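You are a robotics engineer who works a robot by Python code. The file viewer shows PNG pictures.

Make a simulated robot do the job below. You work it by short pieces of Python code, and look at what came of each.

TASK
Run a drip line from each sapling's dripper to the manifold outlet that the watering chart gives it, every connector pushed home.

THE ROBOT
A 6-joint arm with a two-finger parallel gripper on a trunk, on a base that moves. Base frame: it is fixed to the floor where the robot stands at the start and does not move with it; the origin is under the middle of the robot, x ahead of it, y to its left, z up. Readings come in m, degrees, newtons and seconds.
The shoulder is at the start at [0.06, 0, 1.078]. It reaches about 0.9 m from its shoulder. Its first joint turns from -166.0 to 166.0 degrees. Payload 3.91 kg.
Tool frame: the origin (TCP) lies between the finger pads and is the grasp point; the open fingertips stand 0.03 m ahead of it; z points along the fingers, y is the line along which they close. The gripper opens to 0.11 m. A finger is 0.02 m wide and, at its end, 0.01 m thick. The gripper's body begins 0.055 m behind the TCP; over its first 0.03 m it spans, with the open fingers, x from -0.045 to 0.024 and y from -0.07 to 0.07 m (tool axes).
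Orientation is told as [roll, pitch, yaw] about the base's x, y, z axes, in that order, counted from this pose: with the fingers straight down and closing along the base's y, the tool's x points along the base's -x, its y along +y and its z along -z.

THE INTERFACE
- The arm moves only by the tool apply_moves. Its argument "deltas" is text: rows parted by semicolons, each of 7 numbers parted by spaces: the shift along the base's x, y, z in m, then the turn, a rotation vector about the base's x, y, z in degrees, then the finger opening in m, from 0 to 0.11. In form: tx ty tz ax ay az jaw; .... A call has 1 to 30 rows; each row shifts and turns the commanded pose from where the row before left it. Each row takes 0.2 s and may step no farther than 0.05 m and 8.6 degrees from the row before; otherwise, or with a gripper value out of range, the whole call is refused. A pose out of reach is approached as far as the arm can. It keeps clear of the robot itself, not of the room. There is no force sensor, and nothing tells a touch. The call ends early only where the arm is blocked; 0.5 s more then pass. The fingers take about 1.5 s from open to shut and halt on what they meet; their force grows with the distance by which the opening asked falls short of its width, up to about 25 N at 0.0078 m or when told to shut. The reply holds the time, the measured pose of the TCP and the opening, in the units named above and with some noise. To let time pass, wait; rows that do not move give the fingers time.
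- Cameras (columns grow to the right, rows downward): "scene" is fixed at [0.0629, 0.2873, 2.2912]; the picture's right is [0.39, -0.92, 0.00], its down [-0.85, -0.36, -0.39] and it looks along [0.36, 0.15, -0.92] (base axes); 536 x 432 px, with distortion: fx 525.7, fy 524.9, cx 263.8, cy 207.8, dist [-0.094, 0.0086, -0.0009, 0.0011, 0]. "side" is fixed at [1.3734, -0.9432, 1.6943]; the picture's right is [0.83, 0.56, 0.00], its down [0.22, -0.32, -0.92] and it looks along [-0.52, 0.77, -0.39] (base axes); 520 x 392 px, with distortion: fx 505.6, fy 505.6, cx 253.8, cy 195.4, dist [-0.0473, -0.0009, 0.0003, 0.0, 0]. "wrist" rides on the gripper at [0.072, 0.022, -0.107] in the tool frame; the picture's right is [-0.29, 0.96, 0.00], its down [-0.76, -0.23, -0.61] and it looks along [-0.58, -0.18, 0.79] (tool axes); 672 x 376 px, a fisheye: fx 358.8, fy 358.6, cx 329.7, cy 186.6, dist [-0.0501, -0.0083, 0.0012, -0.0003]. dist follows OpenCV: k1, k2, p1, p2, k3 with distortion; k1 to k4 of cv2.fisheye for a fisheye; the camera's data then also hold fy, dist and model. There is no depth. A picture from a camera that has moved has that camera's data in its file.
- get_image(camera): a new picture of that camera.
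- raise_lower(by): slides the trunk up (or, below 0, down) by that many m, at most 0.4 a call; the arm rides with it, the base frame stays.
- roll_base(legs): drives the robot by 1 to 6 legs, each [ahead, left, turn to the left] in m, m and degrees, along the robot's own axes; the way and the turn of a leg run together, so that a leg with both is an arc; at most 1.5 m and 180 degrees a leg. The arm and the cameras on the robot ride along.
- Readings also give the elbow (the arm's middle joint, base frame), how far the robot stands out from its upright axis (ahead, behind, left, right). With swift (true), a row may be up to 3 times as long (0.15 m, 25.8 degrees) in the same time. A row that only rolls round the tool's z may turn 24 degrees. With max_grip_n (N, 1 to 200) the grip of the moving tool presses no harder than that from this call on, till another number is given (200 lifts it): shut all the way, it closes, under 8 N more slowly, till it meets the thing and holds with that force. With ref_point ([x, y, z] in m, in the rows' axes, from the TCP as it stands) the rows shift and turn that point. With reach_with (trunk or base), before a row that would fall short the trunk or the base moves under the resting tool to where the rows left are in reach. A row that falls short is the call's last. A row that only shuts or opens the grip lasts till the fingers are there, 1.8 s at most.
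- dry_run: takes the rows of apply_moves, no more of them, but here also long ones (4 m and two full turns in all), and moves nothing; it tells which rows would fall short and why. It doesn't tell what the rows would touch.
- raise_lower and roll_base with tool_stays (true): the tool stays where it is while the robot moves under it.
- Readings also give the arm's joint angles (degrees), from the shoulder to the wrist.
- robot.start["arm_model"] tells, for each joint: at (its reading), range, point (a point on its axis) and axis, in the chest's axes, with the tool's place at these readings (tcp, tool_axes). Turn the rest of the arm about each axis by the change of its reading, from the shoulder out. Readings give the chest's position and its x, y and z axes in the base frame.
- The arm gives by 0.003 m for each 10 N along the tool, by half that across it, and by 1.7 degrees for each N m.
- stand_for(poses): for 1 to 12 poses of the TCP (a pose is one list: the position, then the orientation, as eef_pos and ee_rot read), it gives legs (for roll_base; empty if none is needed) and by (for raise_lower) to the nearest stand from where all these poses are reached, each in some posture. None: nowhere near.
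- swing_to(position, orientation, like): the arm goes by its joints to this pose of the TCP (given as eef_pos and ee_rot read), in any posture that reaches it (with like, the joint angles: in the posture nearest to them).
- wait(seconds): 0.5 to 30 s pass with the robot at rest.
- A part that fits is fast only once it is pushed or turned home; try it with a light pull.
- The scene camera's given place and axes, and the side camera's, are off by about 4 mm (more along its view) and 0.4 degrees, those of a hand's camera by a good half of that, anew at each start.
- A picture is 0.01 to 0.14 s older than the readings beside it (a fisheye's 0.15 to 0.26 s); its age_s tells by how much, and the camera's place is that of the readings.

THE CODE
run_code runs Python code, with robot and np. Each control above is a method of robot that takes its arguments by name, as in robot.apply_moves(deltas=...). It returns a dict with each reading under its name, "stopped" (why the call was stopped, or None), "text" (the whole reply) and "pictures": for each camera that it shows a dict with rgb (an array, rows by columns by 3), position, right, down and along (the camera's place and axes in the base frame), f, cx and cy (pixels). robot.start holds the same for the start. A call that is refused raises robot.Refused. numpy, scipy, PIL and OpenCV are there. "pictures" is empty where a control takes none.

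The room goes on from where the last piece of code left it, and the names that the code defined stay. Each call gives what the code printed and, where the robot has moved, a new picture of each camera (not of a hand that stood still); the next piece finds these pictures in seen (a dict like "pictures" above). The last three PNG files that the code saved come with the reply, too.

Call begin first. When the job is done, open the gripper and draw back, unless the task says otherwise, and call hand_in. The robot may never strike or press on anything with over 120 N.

Request:
begin()

```text
The code runs in /workdir/runs/start0.
time_s: 0.0
eef_pos: [0.3557, -0.0343, 1.213]
ee_rot: [0.0, 0.0, 0.0]
width: 0.1099
joint angles: [6.7, -1.3, 0.0, 90.2, 0.0, 91.1, -6.7]
elbow: [0.0206, 0.0028, 1.4412]
trunk travel left (down, up): [-0.518, 0.072]
robot x, y, heading: [-0.0019, 0.0016, -0.1]
stands out: [0.401, 0.296, 0.296, 0.296]
chest position: [0.0001, 0.0006, 1.0778]
chest axes: [[1.0, 0.0, -0.0001], [0.0, 1.0, -0.0004], [0.0001, 0.0004, 1.0]]
at 0 s; pictures: scene, wrist, side
```

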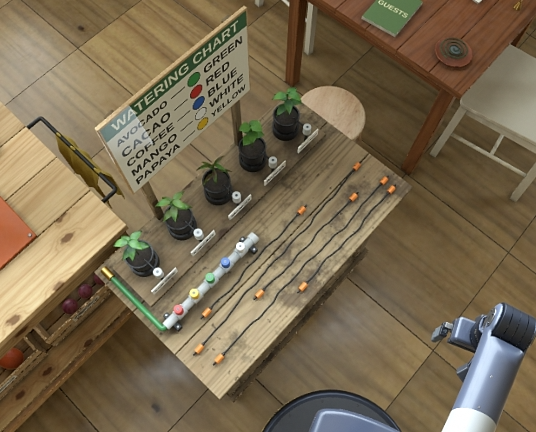

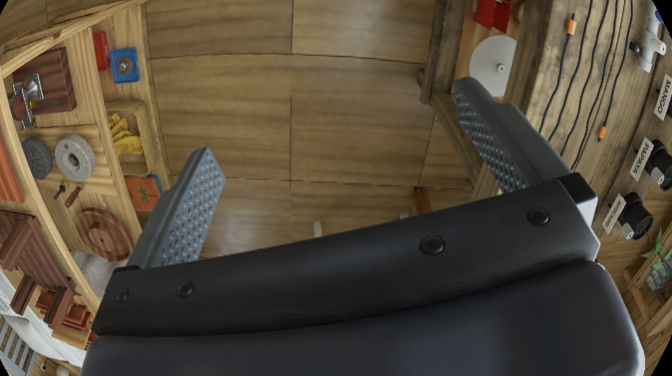

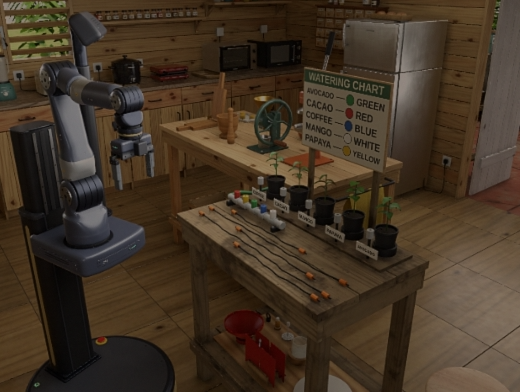

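```python
from PIL import Image
import cv2, json
st=robot.start
for k,v in st.items():
    if k!='pictures': print(k, v)
for c,p in st['pictures'].items():
    print(c,{k:v for k,v in p.items() if k!='rgb'})
def save(rgb,name,box=None,s=3):
    im=Image.fromarray(np.asarray(rgb).astype(np.uint8))
    if box: im=im.crop(box)
    im=im.resize((int(im.width*s),int(im.height*s)),Image.BICUBIC); im.save(name)
save(st['pictures']['scene']['rgb'],'a.png',(80,0,430,410),3)
save(st['pictures']['side']['rgb'],'b.png',(160,50,450,340),4)
```

```text
stopped None
text time_s: 0.0
eef_pos: [0.3557, -0.0343, 1.213]
ee_rot: [0.0, 0.0, 0.0]
width: 0.1099
joint angles: [6.7, -1.3, 0.0, 90.2, 0.0, 91.1, -6.7]
elbow: [0.0206, 0.0028, 1.4412]
trunk travel left (down, up): [-0.518, 0.072]
robot x, y, heading: [-0.0019, 0.0016, -0.1]
stands out: [0.401, 0.296, 0.296, 0.296]
chest position: [0.0001, 0.0006, 1.0778]
chest axes: [[1.0, 0.0, -0.0001], [0.0, 1.0, -0.0004], [0.0001, 0.0004, 1.0]]
time_s 0.0
eef_pos [0.3557, -0.0343, 1.213]
ee_rot [0.0, 0.0, 0.0]
width 0.1099
joint angles [6.7, -1.3, 0.0, 90.2, 0.0, 91.1, -6.7]
elbow [0.0206, 0.0028, 1.4412]
trunk travel left (down, up) [-0.518, 0.072]
robot x, y, heading [-0.0019, 0.0016, -0.1]
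stands out [0.401, 0.296, 0.296, 0.296]
chest position [0.0001, 0.0006, 1.0778]
chest axes [[1.0, 0.0, -0.0001], [0.0, 1.0, -0.0004], [0.0001, 0.0004, 1.0]]
arm_model {'at': [6.67, -1.33, 0.0, 90.22, 0.0, 91.11, -6.67], 'range': [[-164.0, 164.0], [-84.0, 118.0], [0.0, 0.0], [2.0, 152.0], [-164.0, 164.0], [-115.0, 115.0], [-172.0, 172.0]], 'point': [[0.0599, -0.0004, -0.1655], [0.0599, -0.0005, 0.0002], [0.0574, -0.0002, 0.1093], [0.0217, 0.0039, 0.3634], [0.129, -0.0087, 0.3355], [0.3559, -0.0352, 0.3399], [0.3559, -0.0352, 0.2699]], 'axis': [[0.0001, 0.0004, -1.0], [0.1162, 0.9932, 0.0004], [0.0, 0.0, 0.0], [0.1162, 0.9932, 0.0004], [0.993, -0.1162, 0.0195], [0.1162, 0.9932, 0.0004], [0.0002, 0.0004, -1.0]], 'slides': [False, False, False, False, False, False, False], 'tcp': [0.3559, -0.0351, 0.1349], 'tool_axes': [[-1.0, 0.0, -0.0002], [0.0, 1.0, 0.0004], [0.0002, 0.0004, -1.0]]}
scene {'position': array([0.0629, 0.2873, 2.2912]), 'right': array([ 0.3877, -0.9218,  0.    ]), 'down': array([-0.8504, -0.3577, -0.3858]), 'along': array([ 0.3556,  0.1496, -0.9226]), 'f': 525.7, 'cx': 263.8, 'cy': 207.8, 'fy': 524.9, 'dist': array([-0.094 ,  0.0086, -0.0009,  0.0011,  0.    ]), 'model': 'radial', 'age_s': 0.052}
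wrist {'position': array([ 0.2845, -0.012 ,  1.3195]), 'right': array([2.913e-01, 9.567e-01, 3.000e-04]), 'down': array([ 0.7598, -0.2316,  0.6076]), 'along': array([ 0.5813, -0.1768, -0.7943]), 'f': 358.8, 'cx': 329.7, 'cy': 186.6, 'fy': 358.6, 'dist': array([-0.0501, -0.0083,  0.0012, -0.0003]), 'model': 'fisheye', 'age_s': 0.189}
side {'position': array([ 1.3734, -0.9432,  1.6943]), 'right': array([0.8295, 0.5585, 0.    ]), 'down': array([ 0.2155, -0.32  , -0.9226]), 'along': array([-0.5153,  0.7653, -0.3858]), 'f': 505.6, 'cx': 253.8, 'cy': 195.4, 'fy': 505.6, 'dist': array([-0.0473, -0.0009,  0.0003,  0.    ,  0.    ]), 'model': 'radial', 'age_s': 0.028}
at 0 s; pictures: a.png, b.png
```

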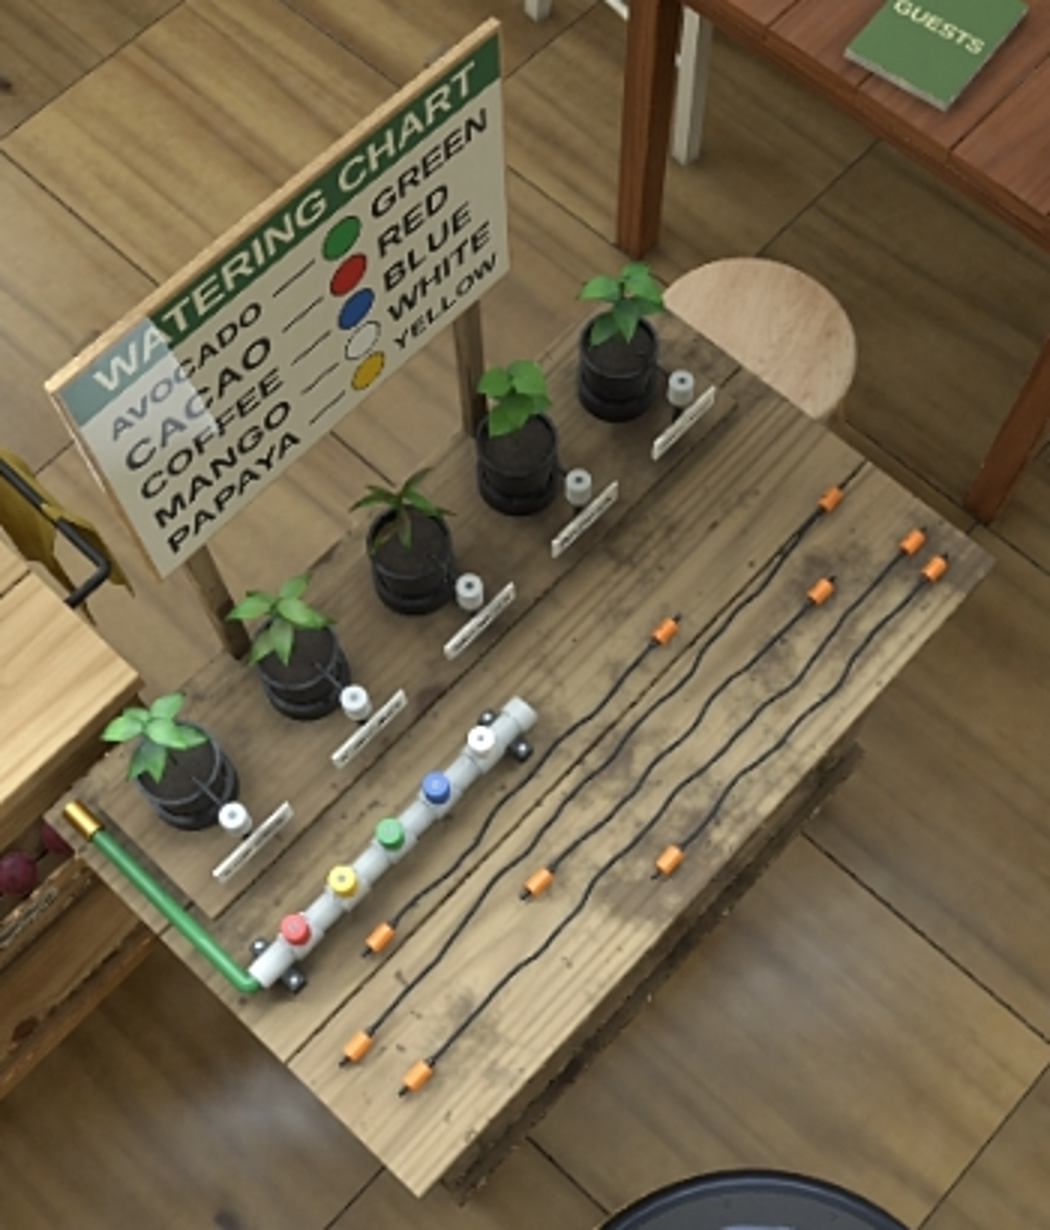

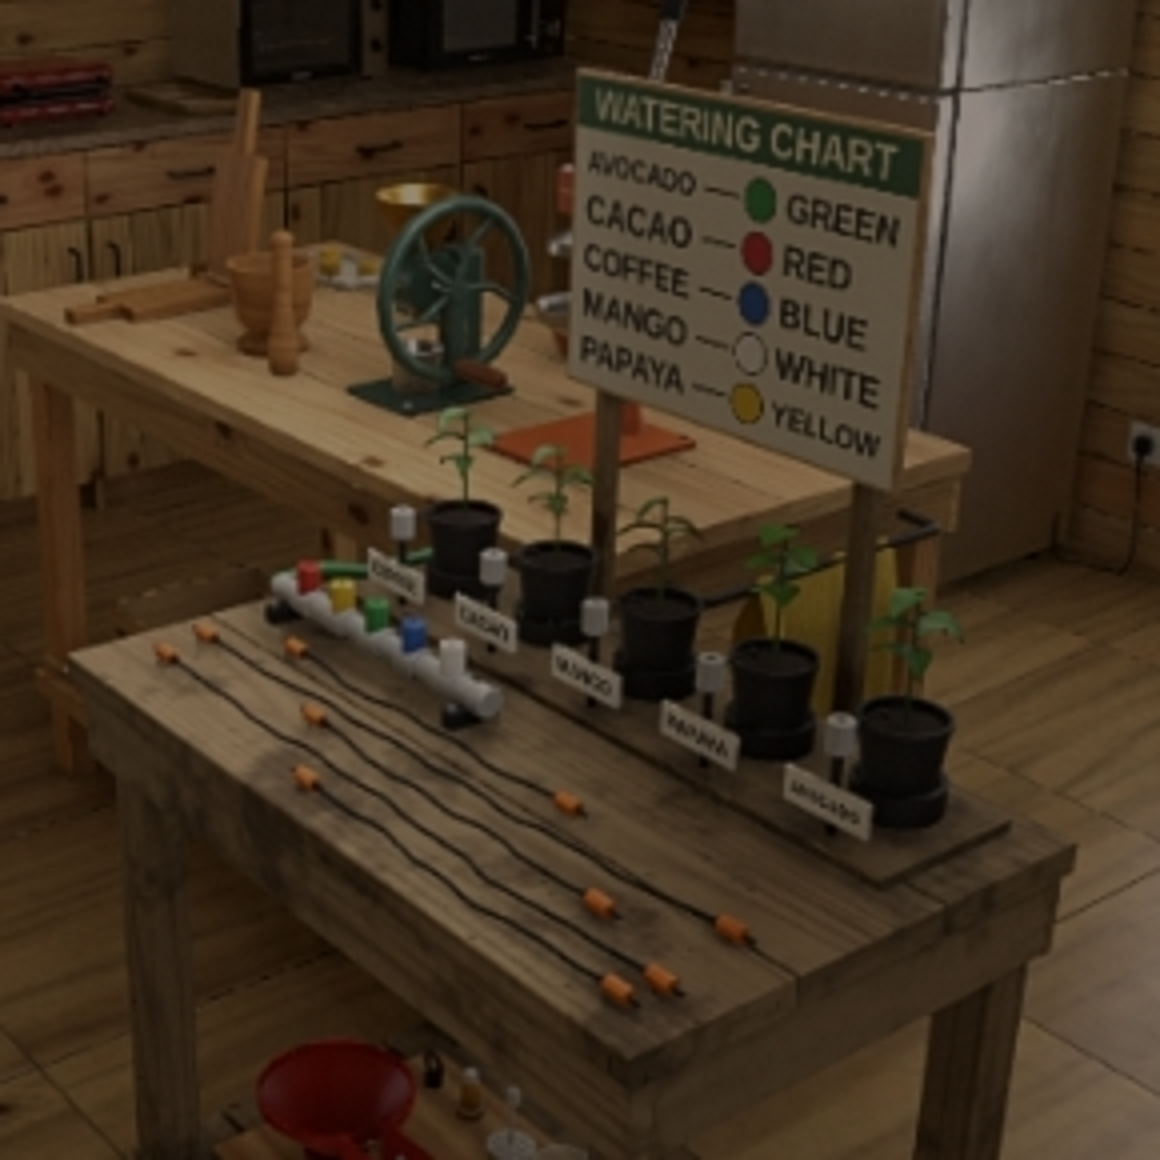

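```python
from scipy.spatial.transform import Rotation as Rot
np.set_printoptions(precision=4,suppress=True,linewidth=150)
def KD(p): return np.array([[p['f'],0,p['cx']],[0,p['fy'],p['cy']],[0,0,1.]]), np.array(p['dist'],float)
def camR(p):
    R=np.array([p['right'],p['down'],p['along']],float).T
    U,S,Vt=np.linalg.svd(R); return U@Vt
def ray(p,uv):
    K,D=KD(p); a=np.array(uv,float).reshape(-1,1,2)
    n=(cv2.fisheye.undistortPoints(a,K,D) if p['model']=='fisheye' else cv2.undistortPoints(a,K,D)).reshape(-1,2)
    d=np.c_[n,np.ones(len(n))]@camR(p).T
    d/=np.linalg.norm(d,axis=1)[:,None]
    return d[0] if np.ndim(uv)==1 else d
def proj(p,X):
    K,D=KD(p); Xc=(np.array(X,float).reshape(-1,3)-p['position'])@camR(p)
    if p['model']=='fisheye':
        r=np.hypot(Xc[:,0],Xc[:,1]); th=np.arctan2(r,Xc[:,2]); td=th*(1+D[0]*th**2+D[1]*th**4+D[2]*th**6+D[3]*th**8)
        s=td/np.maximum(r,1e-9); uv=np.c_[Xc[:,0]*s*K[0,0]+K[0,2],Xc[:,1]*s*K[1,1]+K[1,2]]
    else: uv=cv2.projectPoints(Xc,np.zeros(3),np.zeros(3),K,D)[0].reshape(-1,2)
    return uv[0] if np.ndim(X)==1 else uv
def tri(obs):
    A=np.zeros((3,3));b=np.zeros(3)
    for p,uv in obs:
        d=ray(p,uv);M=np.eye(3)-np.outer(d,d);A+=M;b+=M@p['position']
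    X=np.linalg.solve(A,b)
    return X,[float(np.round(np.linalg.norm(proj(p,X)-uv),1)) for p,uv in obs]
def onz(p,uv,z):
    d=ray(p,uv); return p['position']+d*((z-p['position'][2])/d[2])
S0=st['pictures']['scene'];D0=st['pictures']['side']
a=lambda x,y:(80+(x+.5)/3-.5,(y+.5)/3-.5)
b=lambda x,y:(160+(x+.5)/4-.5,50+(y+.5)/4-.5)
pts={'red':(a(295,926),b(308,565)),'yellow':(a(342,877),b(343,583)),'green':(a(390,830),b(376,601)),'blue':(a(435,784),b(414,622)),'white':(a(481,737),b(452,643)),
'coffee':(a(232,814),b(403,510)),'cacao':(a(353,696),b(492,552)),'mango':(a(469,585),b(595,602)),'papaya':(a(578,480),b(711,657)),'avocado':(a(681,381),b(841,719)),
'1L':(a(379,938),b(296,647)),'1R':(a(664,631),b(567,802)),'2L':(a(356,1047),b(206,633)),'2R':(a(830,499),b(731,929)),'3L':(a(538,883),b(315,714)),'3R':(a(820,591),b(599,903)),
'4L':(a(417,1076),b(167,654)),'4R':(a(911,542),b(659,979)),'5L':(a(669,860),b(306,777)),'5R':(a(934,569),b(618,990)),
'cornerFL':(a(419,1195),b(70,657)),'cornerFR':(a(996,561),b(632,1060))}
P0={}
for k,(u,v) in pts.items():
    P0[k],e=tri([(S0,u),(D0,v)]);print(k,P0[k],e)
for i in '12345': print(i,np.linalg.norm(P0[i+'L']-P0[i+'R']))
pairs={'coffee':'blue','cacao':'red','mango':'white','papaya':'yellow','avocado':'green'}
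for k,v in pairs.items(): print(k,v,np.linalg.norm(P0[k]-P0[v]))
```

```text
red [0.2411 0.6098 0.9108] [0.6, 0.4]
yellow [0.2977 0.5907 0.9106] [0.7, 0.4]
green [0.3532 0.5687 0.9122] [0.5, 0.3]
blue [0.4094 0.5498 0.9102] [0.6, 0.4]
white [0.4664 0.5288 0.9107] [0.3, 0.3]
coffee [0.3024 0.6937 0.9577] [0.5, 0.3]
cacao [0.4421 0.6415 0.96  ] [0.0, 0.0]
mango [0.5833 0.5901 0.9589] [0.1, 0.1]
papaya [0.7243 0.5392 0.9587] [0.2, 0.2]
avocado [0.8647 0.4878 0.9591] [0.2, 0.2]
1L [0.2695 0.5479 0.8491] [0.6, 0.4]
1R [0.6546 0.4166 0.8508] [0.1, 0.1]
2L [0.1717 0.5255 0.8484] [0.7, 0.5]
2R [0.8575 0.312  0.8501] [0.1, 0.1]
3L [0.3743 0.4336 0.8499] [0.7, 0.6]
3R [0.7553 0.2879 0.8506] [0.1, 0.1]
4L [0.1701 0.4645 0.8476] [0.7, 0.5]
4R [0.8426 0.2196 0.8506] [0.3, 0.3]
5L [0.441  0.3285 0.8502] [0.3, 0.3]
5R [0.8236 0.1892 0.8505] [0.0, 0.0]
cornerFL [0.0776 0.4219 0.8368] [0.9, 0.6]
cornerFR [0.8641 0.1326 0.8388] [0.3, 0.3]
1 0.40689081446829833
2 0.7182493739186809
3 0.4078987638650944
4 0.7157588849986206
5 0.4071655360001729
coffee blue 0.1854583634082512
cacao red 0.2093664685961659
mango white 0.14059217272261412
papaya yellow 0.43232138275410176
avocado green 0.5200254428215328
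at 0 s; pictures: none, as the robot has not moved
```

```python
W0=st['pictures']['wrist']
for uv in [(165,185),(150,60),(145,5),(425,100),(470,185)]: print(uv,onz(W0,uv,0))
d=P0['avocado']-P0['coffee']; ang=np.arctan2(d[1],d[0]); print(np.degrees(ang))
U=np.array([np.cos(ang),np.sin(ang),0]);V=np.array([-np.sin(ang),np.cos(ang),0]);Z=np.array([0,0,1.])
O=np.array([P0['cornerFL'][0],P0['cornerFL'][1],0])
TB=np.array([U,V,Z]).T
def T(X): return (np.array(X)-O)@TB
def B(x): return O+np.array(x)@TB.T
for k in P0: print(k,T(P0[k]))
print(T([0,0,0]),B([0.40,-0.43,0]))
print([m for m in dir(robot) if not m.startswith('_')])
```

```text
(165, 185) [ 0.9989 -1.0953  0.    ]
(150, 60) [ 0.4015 -0.8251  0.    ]
(145, 5) [ 0.1722 -0.7407  0.    ]
(425, 100) [0.9376 0.1962 0.    ]
(470, 185) [1.4415 0.3559 0.    ]
-20.110142695052982
red [0.0889 0.2326 0.9108]
yellow [0.1486 0.2342 0.9106]
green [0.2083 0.2326 0.9122]
blue [0.2675 0.2342 0.9102]
white [0.3283 0.234  0.9107]
coffee [0.1176 0.3325 0.9577]
cacao [0.2667 0.3316 0.96  ]
mango [0.417  0.3318 0.9589]
papaya [0.5669 0.3325 0.9587]
avocado [0.7164 0.3325 0.9591]
1L [0.1368 0.1844 0.8491]
1R [0.5436 0.1935 0.8508]
2L [0.0527 0.1296 0.8484]
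2R [0.7701 0.165  0.8501]
3L [0.2746 0.113  0.8499]
3R [0.6824 0.1072 0.8506]
4L [0.0721 0.0719 0.8476]
4R [0.7879 0.0731 0.8506]
5L [0.3733 0.0373 0.8502]
5R [0.7805 0.0381 0.8505]
cornerFL [0.     0.     0.8368]
cornerFR [ 0.838  -0.0012  0.8388]
[ 0.0722 -0.4228  0.    ] [ 0.3054 -0.1195  0.    ]
['Refused', 'start']
at 0 s; pictures: none, as the robot has not moved
```

```python
r=robot.roll_base(legs=[[0.307,-0.121,0],[0,0,70]])
print(r['text'])
```

```text
time_s: 5.2
eef_pos: [0.4608, 0.2048, 1.2135]
ee_rot: [-0.1, 0.0, 71.3]
width: 0.1099
joint angles: [6.6, -1.3, 0.0, 90.2, -0.1, 91.2, -6.6]
elbow: [0.3154, -0.0993, 1.4373]
trunk travel left (down, up): [-0.518, 0.072]
robot x, y, heading: [0.313, -0.1178, 71.2]
stands out: [0.401, 0.296, 0.296, 0.296]
chest position: [0.3124, -0.1206, 1.0784]
chest axes: [[0.3217, 0.9468, -0.0001], [-0.9468, 0.3217, -0.0004], [-0.0004, 0.0002, 1.0]]
at 5 s; pictures: scene, wrist, side
```

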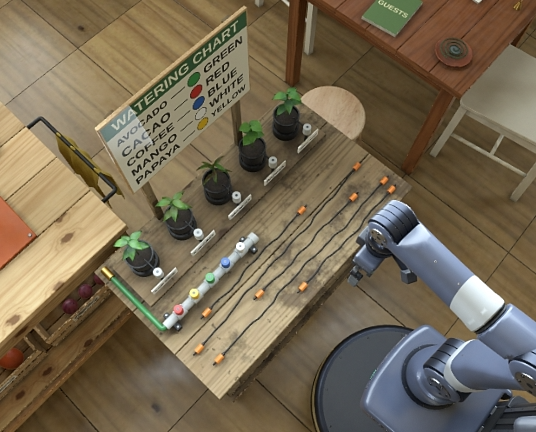

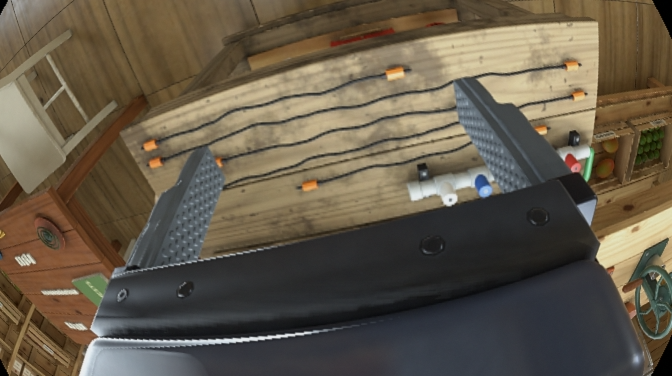

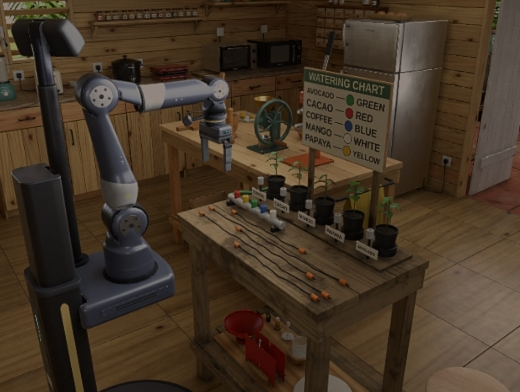

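```python
R0=np.diag([-1.,1,-1])
def e2R(e): return Rot.from_euler('xyz',e,degrees=True).as_matrix()@R0
def R2e(R): return Rot.from_matrix(R@R0).as_euler('xyz',degrees=True)
cur={}
def upd(r):
    cur['p']=np.array(r['eef_pos']);cur['R']=e2R(r['ee_rot']);cur['w']=r['width'];cur['r']=r
    if r.get('stopped'): print('STOPPED',r['stopped'])
    return r
upd(r); cur['jaw']=0.11
def rows_to(p0,Ra,p1,Rb,jaw,step=0.035,astep=6.5):
    d=np.array(p1)-p0; rv=Rot.from_matrix(Rb@Ra.T).as_rotvec(degrees=True)
    n=int(max(1,np.ceil(np.linalg.norm(d)/step),np.ceil(np.linalg.norm(rv)/astep)))
    return [list(d/n)+list(rv/n)+[jaw]]*n
def fmt(rows): return '; '.join(' '.join('%.6f'%x for x in r) for r in rows)
def run(rows,**kw):
    for i in range(0,len(rows),30):
        r=upd(robot.apply_moves(deltas=fmt(rows[i:i+30]),**kw))
        if r['stopped']: break
    return r
def goto(p,R=None,jaw=None,step=0.035,astep=6.5,**kw):
    if R is None: R=cur['R']
    if jaw is not None: cur['jaw']=jaw
    return run(rows_to(cur['p'],cur['R'],p,R,cur['jaw'],step,astep),**kw)
def err(p,R): return (T(cur['p'])-T(p))*1000, Rot.from_matrix(cur['R']@R.T).as_rotvec(degrees=True)@TB
def Rtool(hd,tilt):
    # hd: heading in table frame (deg; 90 = +v); tilt>0: fingers lean toward heading (camera below), tilt<0: camera above
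    return e2R([0,-tilt,hd+np.degrees(ang)])
def status():
    r=cur['r'];print('t',r['time_s'],'tcp(table)',T(cur['p']),'rot',r['ee_rot'],'w',r['width'],'q',r['joint angles'])
p=B([0.25,0.12,1.05]);R=Rtool(90,10)
print(robot.dry_run(deltas=fmt(rows_to(cur['p'],cur['R'],p,R,0.11)))['text'])
r=goto(p,R,0.11);print(r['text']);print(err(p,R));print(r['pictures'].keys())
```

```text
every row is in reach
time_s: 8.0
eef_pos: [0.3515, 0.4497, 1.0514]
ee_rot: [0.0, -9.9, 69.6]
width: 0.1099
joint angles: [-17.9, 33.6, 0.0, 76.8, -3.7, 60.3, 21.2]
elbow: [0.3327, 0.1152, 1.4]
joints allow a turn about the tool's z of: [150.0, -190.0]
trunk travel left (down, up): [-0.518, 0.072]
robot x, y, heading: [0.313, -0.1178, 71.2]
stands out: [0.588, 0.296, 0.296, 0.296]
chest position: [0.3122, -0.1195, 1.0781]
chest axes: [[0.3225, 0.9466, -0.0007], [-0.9466, 0.3225, -0.0008], [-0.0005, 0.0009, 1.0]]
(array([-2.3935,  0.3095,  1.4   ]), array([-0.1   ,  0.0003, -0.2899]))
dict_keys([])
at 8 s; pictures: scene, wrist, side
```

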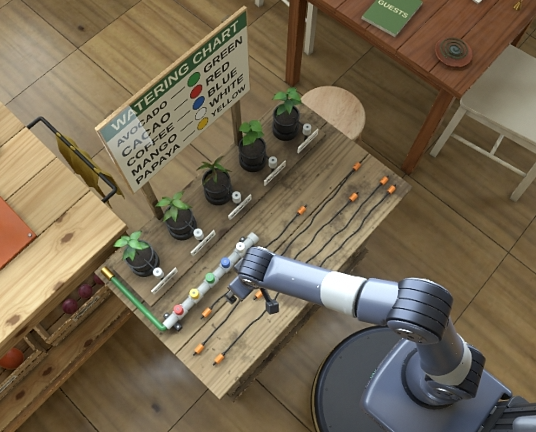

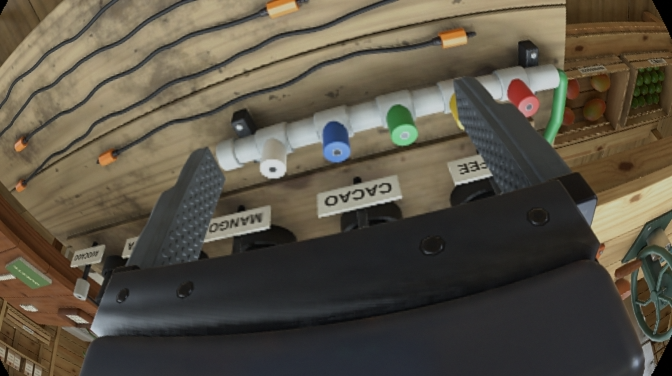

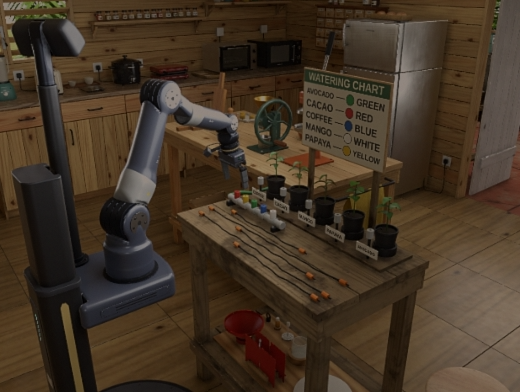

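```python
for i in range(4):
    r=upd(robot.wait(seconds=0.5));print(r['time_s'],*err(p,R))
for i in range(3):
    r=goto(p,R);print('go',r['time_s'],*err(p,R))
    r=upd(robot.wait(seconds=0.5));print(r['time_s'],*err(p,R))
for i in range(3):
    r=run([[0,0,0,0,0,0,0.11]]);print('zero',r['time_s'],*err(p,R))
g=robot.get_image(camera='wrist');print(g.keys());print(g['text'])
w=g['pictures']['wrist'];print({k:v for k,v in w.items() if k!='rgb'})
print(cur['R'].T@(w['position']-cur['p']));print(cur['R'].T@camR(w))
save(w['rgb'],'a.png',(200,0,600,220),3.5)
```

```text
8.5 [-2.2996  0.3439  1.1   ] [-0.2     0.0005 -0.2899]
9.0 [-2.2996  0.3439  1.1   ] [-0.2     0.0005 -0.2899]
9.5 [-2.2996  0.3439  1.1   ] [-0.2     0.0005 -0.2899]
10.1 [-2.2996  0.3439  1.1   ] [-0.2     0.0005 -0.2899]
go 10.5 [ 0.4051  1.9732 -1.    ] [0.1997 0.2955 0.1628]
11.0 [ 0.3455  1.8449 -1.1   ] [0.1997 0.2955 0.1628]
go 11.5 [-0.0567 -1.7102  0.1   ] [ 0.1005 -0.2952  0.1578]
12.0 [-0.0911 -1.6163  0.    ] [ 0.1005 -0.2952  0.1578]
go 12.5 [ 1.7963 -1.2447 -1.    ] [-0.3002 -0.0978 -0.307 ]
13.0 [ 1.6085 -1.3135 -0.9   ] [-0.3003 -0.0975 -0.407 ]
zero 13.3 [ 1.6085 -1.3135 -0.9   ] [-0.3003 -0.0975 -0.407 ]
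zero 13.6 [ 1.6085 -1.3135 -0.9   ] [-0.3003 -0.0975 -0.407 ]
zero 13.9 [ 1.6085 -1.3135 -0.9   ] [-0.3003 -0.0975 -0.407 ]
dict_keys(['stopped', 'text', 'taken', 'pictures'])
taken
{'position': array([0.303 , 0.3722, 1.1429]), 'right': array([-0.7969,  0.6023,  0.0467]), 'down': array([0.4398, 0.5255, 0.7283]), 'along': array([ 0.4141,  0.6009, -0.6837]), 'f': 358.8, 'cx': 329.7, 'cy': 186.6, 'fy': 358.6, 'dist': array([-0.0501, -0.0083,  0.0012, -0.0003]), 'model': 'fisheye', 'age_s': 0.157}
[ 0.0709  0.0221 -0.1073]
[[-0.2889 -0.7597 -0.5826]
 [ 0.9574 -0.229  -0.1761]
 [ 0.0003 -0.6086  0.7935]]
at 14 s; pictures: scene, wrist, side, a.png
```

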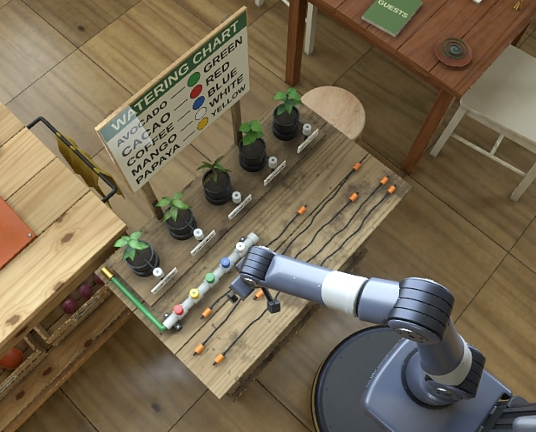

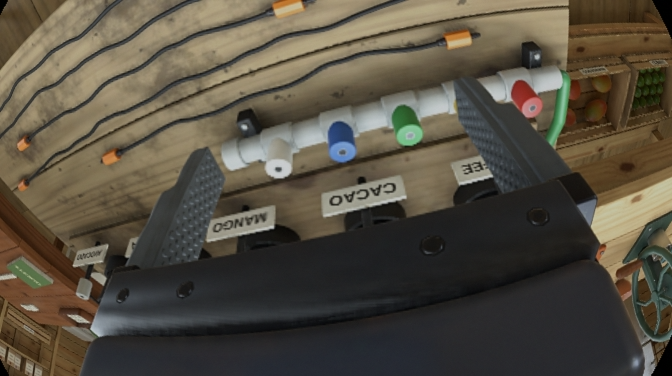

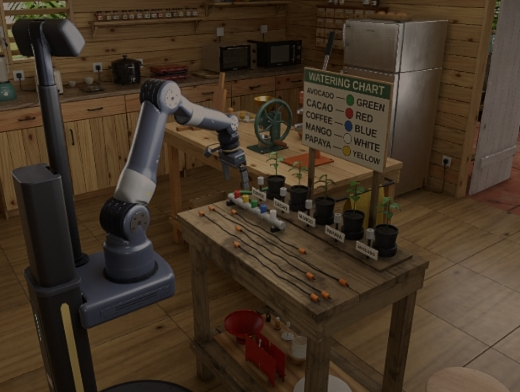

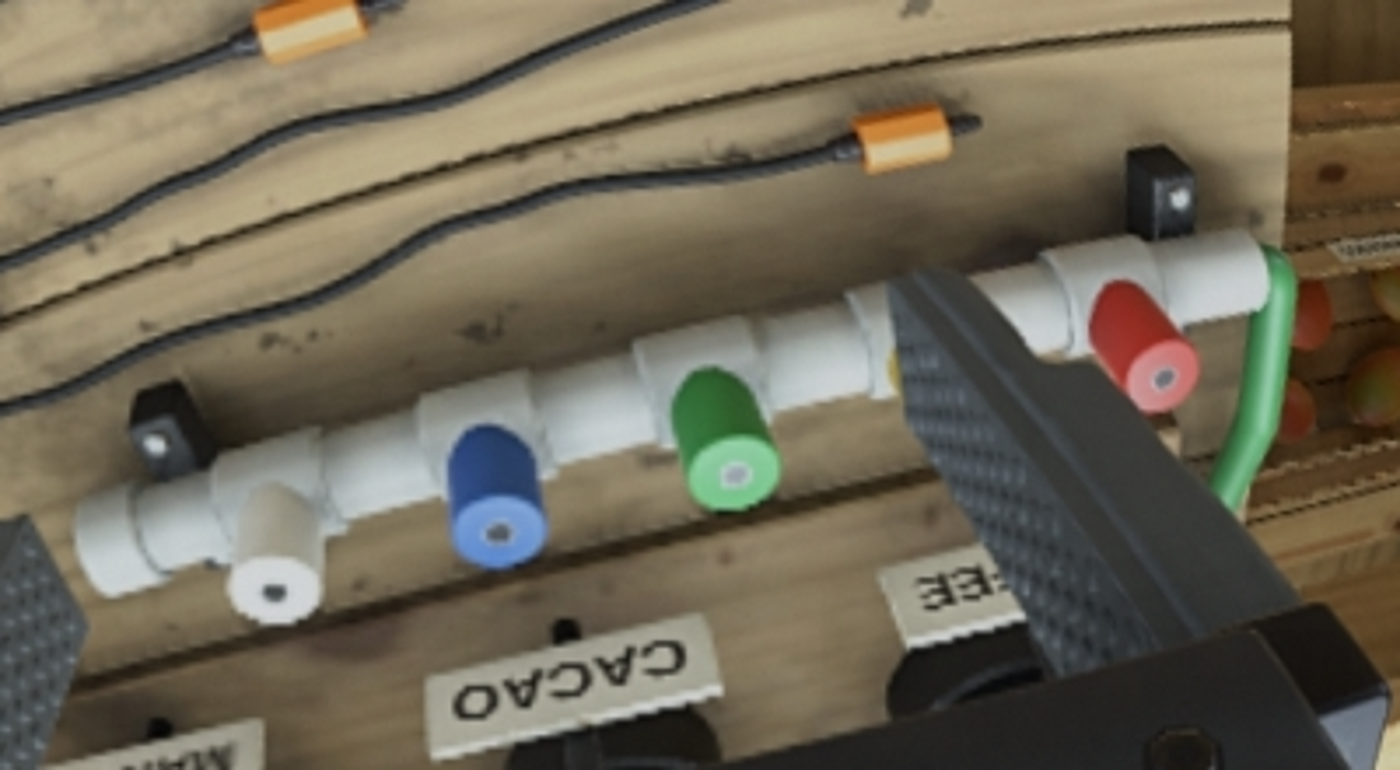

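```python
cmd={'p':cur['p'].copy(),'R':cur['R'].copy()}
def run(rows,**kw):
    for i in range(0,len(rows),30):
        r=upd(robot.apply_moves(deltas=fmt(rows[i:i+30]),**kw))
        for q in rows[i:i+30]:
            cmd['p']=cmd['p']+np.array(q[:3]); cmd['R']=Rot.from_rotvec(q[3:6],degrees=True).as_matrix()@cmd['R']
        if r['stopped']:
            cmd['p']=cur['p'].copy();cmd['R']=cur['R'].copy();print(r['text']);break
    return r
def goto(p,R=None,jaw=None,step=0.035,astep=6.5,**kw):
    if R is None: R=cmd['R']
    if jaw is not None: cur['jaw']=jaw
    return run(rows_to(cmd['p'],cmd['R'],p,R,cur['jaw'],step,astep),**kw)
views=[]
def snap(n=1,cam='wrist',keep=True,wait=True):
    if wait: upd(robot.wait(seconds=0.5))
    ims=[robot.get_image(camera=cam)['pictures'][cam] for i in range(n)]
    w=dict(ims[-1]); w['rgb']=np.mean([x['rgb'] for x in ims],0).round().astype(np.uint8)
    w.update(p=cur['p'].copy(),R=cur['R'].copy(),cp=cmd['p'].copy(),cR=cmd['R'].copy(),q=cur['r']['joint angles'],w=cur['w'],chest=cur['r']['chest position'])
    if keep and cam=='wrist': views.append(w)
    return w
def sheet(ws,name,cols=2,s=1):
    ims=[Image.fromarray(w['rgb'] if isinstance(w,dict) else w) for w in ws]
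    W=max(i.width for i in ims);H=max(i.height for i in ims)
    o=Image.new('RGB',(W*cols,H*((len(ims)+cols-1)//cols)))
    for i,im in enumerate(ims): o.paste(im,((i%cols)*W,(i//cols)*H))
    o.resize((int(o.width*s),int(o.height*s))).save(name)
plan=[([0.20,0.17,1.0],90,10),([0.12,0.20,1.0],90,25),([0.14,0.24,1.06],90,15),([0.28,0.25,1.03],90,30),([0.30,0.20,0.99],90,45),([0.42,0.26,1.04],90,25),([0.57,0.26,1.04],90,25),([0.70,0.26,1.04],90,25)]
for x,h,t in plan:
    p=B(x);R=Rtool(h,t);goto(p,R);w=snap(2)
    print(*err(p,R),(cur['R'].T@(w['position']-cur['p']))*1000,(R.T@(w['position']-p))*1000,cur['r']['chest position'])
sheet(views,'a.png')
```

```text
[ 0.1128  0.3295 -0.2   ] [-0.0001  0.0985  0.1275] [  71.5276   21.6111 -105.5878] [  71.2783   21.1433 -105.3783] [0.3122, -0.1192, 1.0781]
[-0.8981  1.3682  0.    ] [0.0003 0.3625 0.0792] [  71.3262   22.2701 -105.1576] [  70.0555   22.6047 -104.718 ] [0.3119, -0.1191, 1.0781]
[0.332  0.2373 0.7   ] [ 0.3    -0.193  -0.0421] [  70.5392   21.5927 -104.8011] [  70.6799   21.6094 -104.9701] [0.3121, -0.119, 1.0781]
[-1.0195  0.4297  2.    ] [ 0.2008 -0.1721  0.4098] [  71.6983   21.7687 -105.906 ] [  70.8619   22.1312 -107.192 ] [0.3124, -0.1192, 1.0781]
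[-0.1238  1.2136  1.    ] [ 0.4001 -0.0701  0.0392] [  72.1419   21.5277 -107.0898] [  71.3516   21.5944 -106.4241] [0.3123, -0.1194, 1.0781]
[ 2.7316  3.5553 -0.6   ] [-0.0002  0.0906  0.3524] [  71.7601   23.5025 -106.3547] [  68.9045   19.9894 -104.4019] [0.3136, -0.1202, 1.0778]
[-0.201   0.6433 -1.8   ] [-0.0005  0.1813  0.3947] [  70.997    21.962  -106.7361] [  71.2791   21.1974 -104.9576] [0.314, -0.1203, 1.0778]
[-1.5634 -1.6687  1.5   ] [-0.0005  0.1813  0.3947] [  70.4452   20.8485 -104.7172] [  71.4227   21.4607 -106.9003] [0.3133, -0.1206, 1.0788]
at 29 s; pictures: scene, wrist, side, a.png
```

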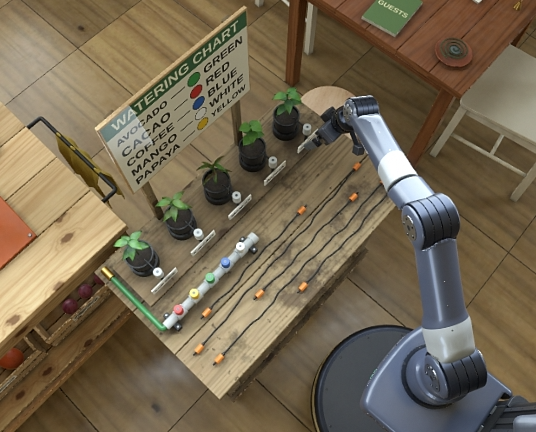

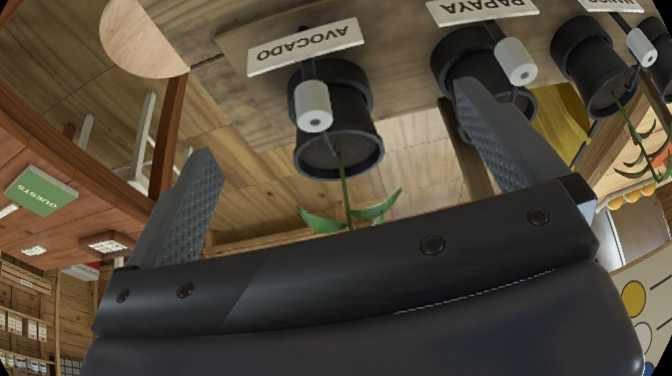

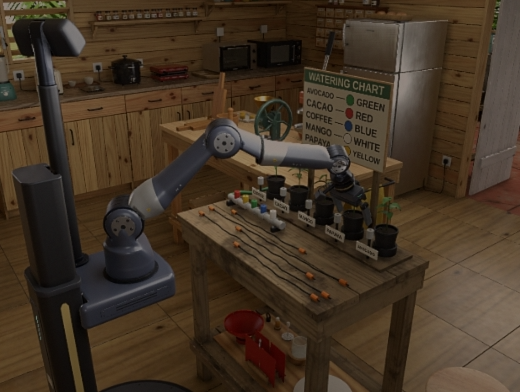

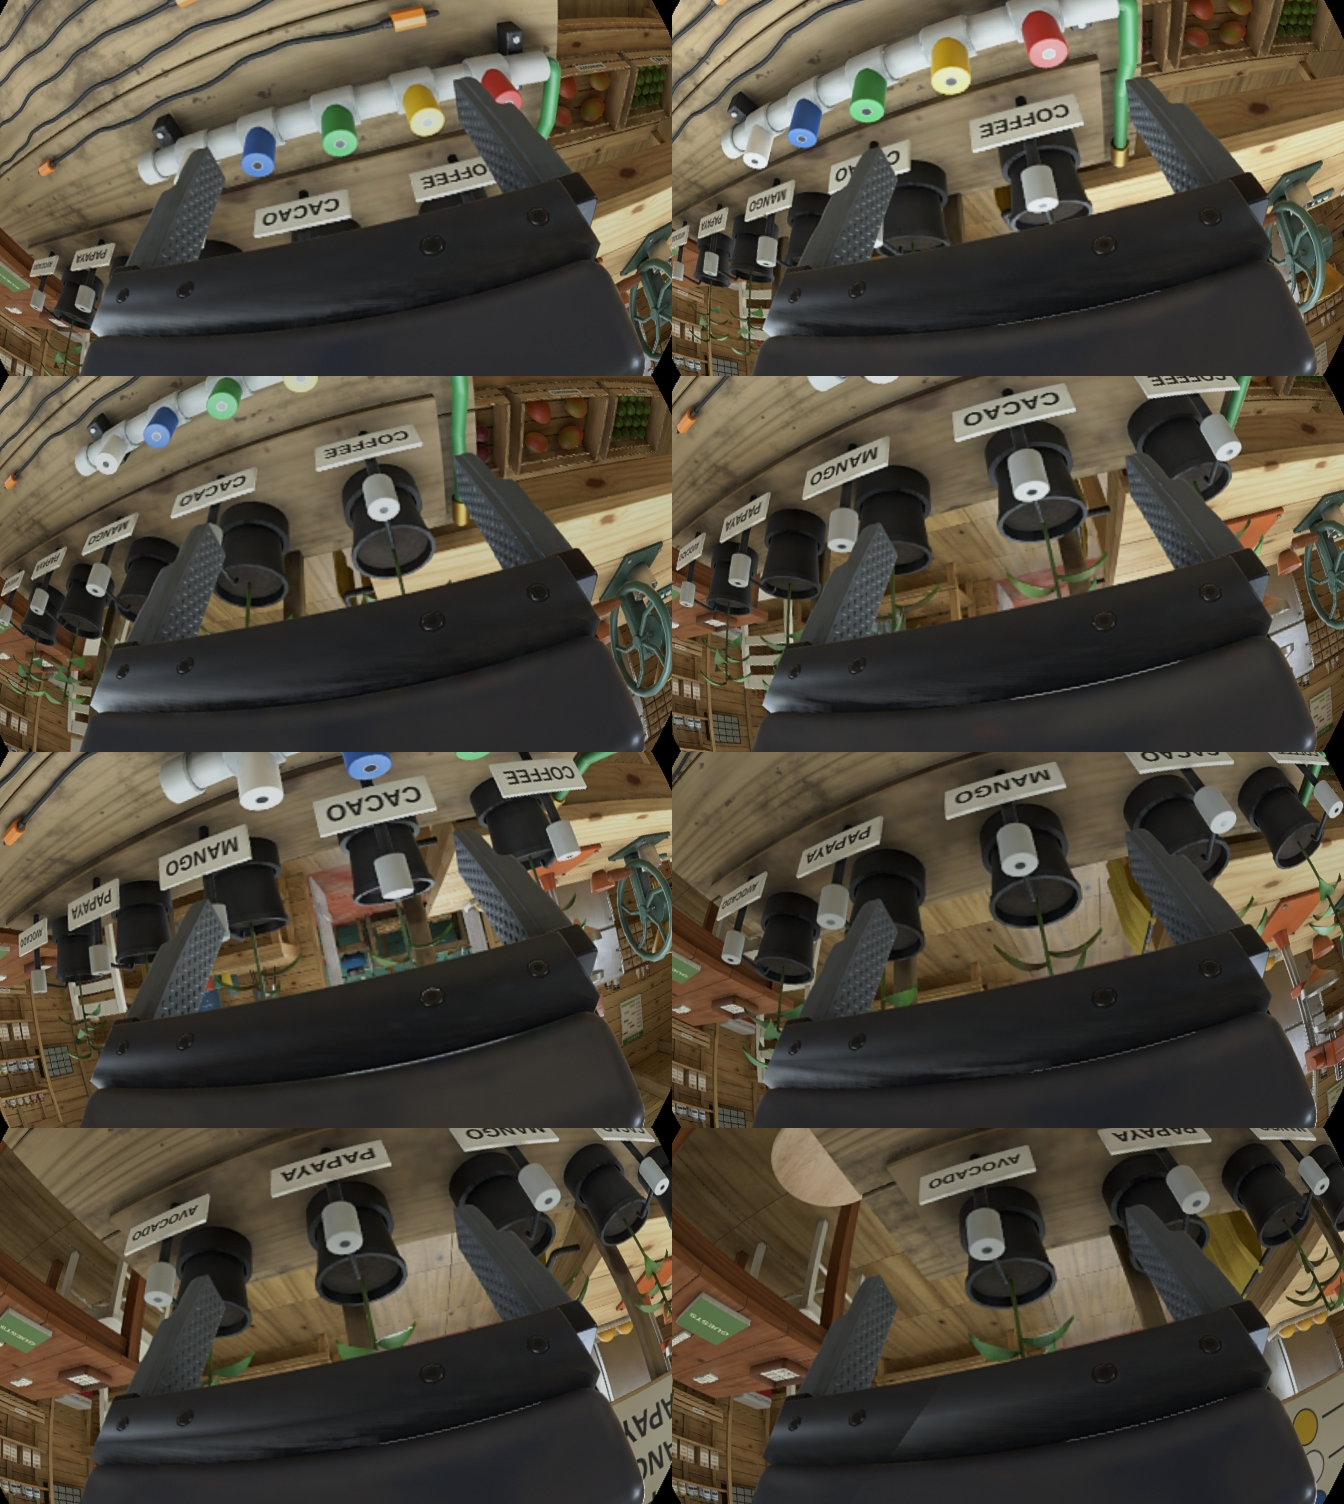

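```python
plan=[([0.66,0.27,1.06],60,5),([0.55,0.27,1.06],110,5),([0.40,0.26,1.06],90,0),([0.28,0.22,1.03],130,-10),([0.22,0.20,1.01],180,-15),([0.15,0.18,0.96],180,-35),([0.20,0.22,1.02],130,0),([0.20,0.24,1.03],60,-5),([0.24,0.21,1.02],20,-10),([0.26,0.19,1.0],0,-30)]
n0=len(views)
for x,h,t in plan:
    p=B(x);R=Rtool(h,t)
    tx=robot.dry_run(deltas=fmt(rows_to(cmd['p'],cmd['R'],p,R,0.11)))['text']
    if 'every row' not in tx: print(x,tx);continue
    goto(p,R);w=snap(2)
    print(*err(p,R),(cur['R'].T@(w['position']-cur['p']))*1000,(R.T@(w['position']-p))*1000,cur['r']['joint angles'])
sheet(views[n0:],'a.png')
```

```text
[-0.6366  1.3933  2.4   ] [0.1861 0.1227 0.1277] [  68.5565   22.1055 -105.9375] [  67.6888   22.8342 -108.2112] [22.8, 71.5, 0.0, 5.8, -0.5, 97.7, 8.4]
[-0.7452  0.7988 -0.1   ] [-0.068   0.1873 -0.0724] [  71.1108   20.2902 -105.8305] [  70.0866   20.4732 -105.7107] [14.9, 60.8, 0.0, 26.9, 2.9, 88.1, -33.6]
[ 0.556 -1.902  0.3  ] [0.0997 0.3001 0.1104] [  71.133    20.7858 -106.6169] [  73.2599   19.5341 -106.9   ] [1.0, 57.3, 0.0, 33.3, 0.4, 89.1, 0.2]
[-0.4004  1.6904  1.1   ] [-0.1267  0.1508  0.0754] [  71.6268   21.8818 -106.201 ] [  70.3297   20.631  -107.6224] [-12.2, 60.1, 0.0, 33.6, -4.2, 95.2, -26.5]
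[ 0.0464  0.524  -0.4   ] [-0.4833  0.0987  0.1812] [  70.7232   21.5723 -107.3462] [  70.9594   19.8901 -106.9796] [-21.4, 57.9, 0.0, 42.2, -13.6, 86.3, -65.8]
[-0.5224  0.6489  1.2   ] [-0.4096 -0.0015  0.1234] [  73.3752   20.6844 -106.1697] [  73.7515   19.1141 -107.5477] [-32.8, 72.3, 0.0, 27.5, -28.5, 100.3, -56.2]
[-1.119   1.1013  0.4   ] [-0.2939 -0.1168  0.2099] [  71.209    20.3967 -105.1932] [  69.1677   20.1031 -106.    ] [-18.0, 58.3, 0.0, 38.4, 0.0, 83.4, -20.9]
[-0.0112  1.6341  0.5   ] [0.1858 0.1232 0.3929] [  71.9969   21.5997 -104.9594] [  70.9693   21.61   -105.5161] [-16.2, 64.7, 0.0, 24.6, 3.8, 93.8, 47.3]
[-0.6584  0.3578 -1.    ] [0.3119 0.0077 0.1583] [  71.7735   21.1526 -107.1479] [  72.3497   20.9608 -106.0477] [-11.4, 54.4, 0.0, 46.2, 10.0, 80.5, 80.7]
[ 0.2479  1.07   -0.4   ] [ 0.1743 -0.3997  0.1107] [  72.9998   20.989  -107.5098] [  73.3998   21.6455 -106.8099] [-3.3, 50.1, 0.0, 62.3, 32.0, 68.2, 82.1]
at 54 s; pictures: scene, wrist, side, a.png
```

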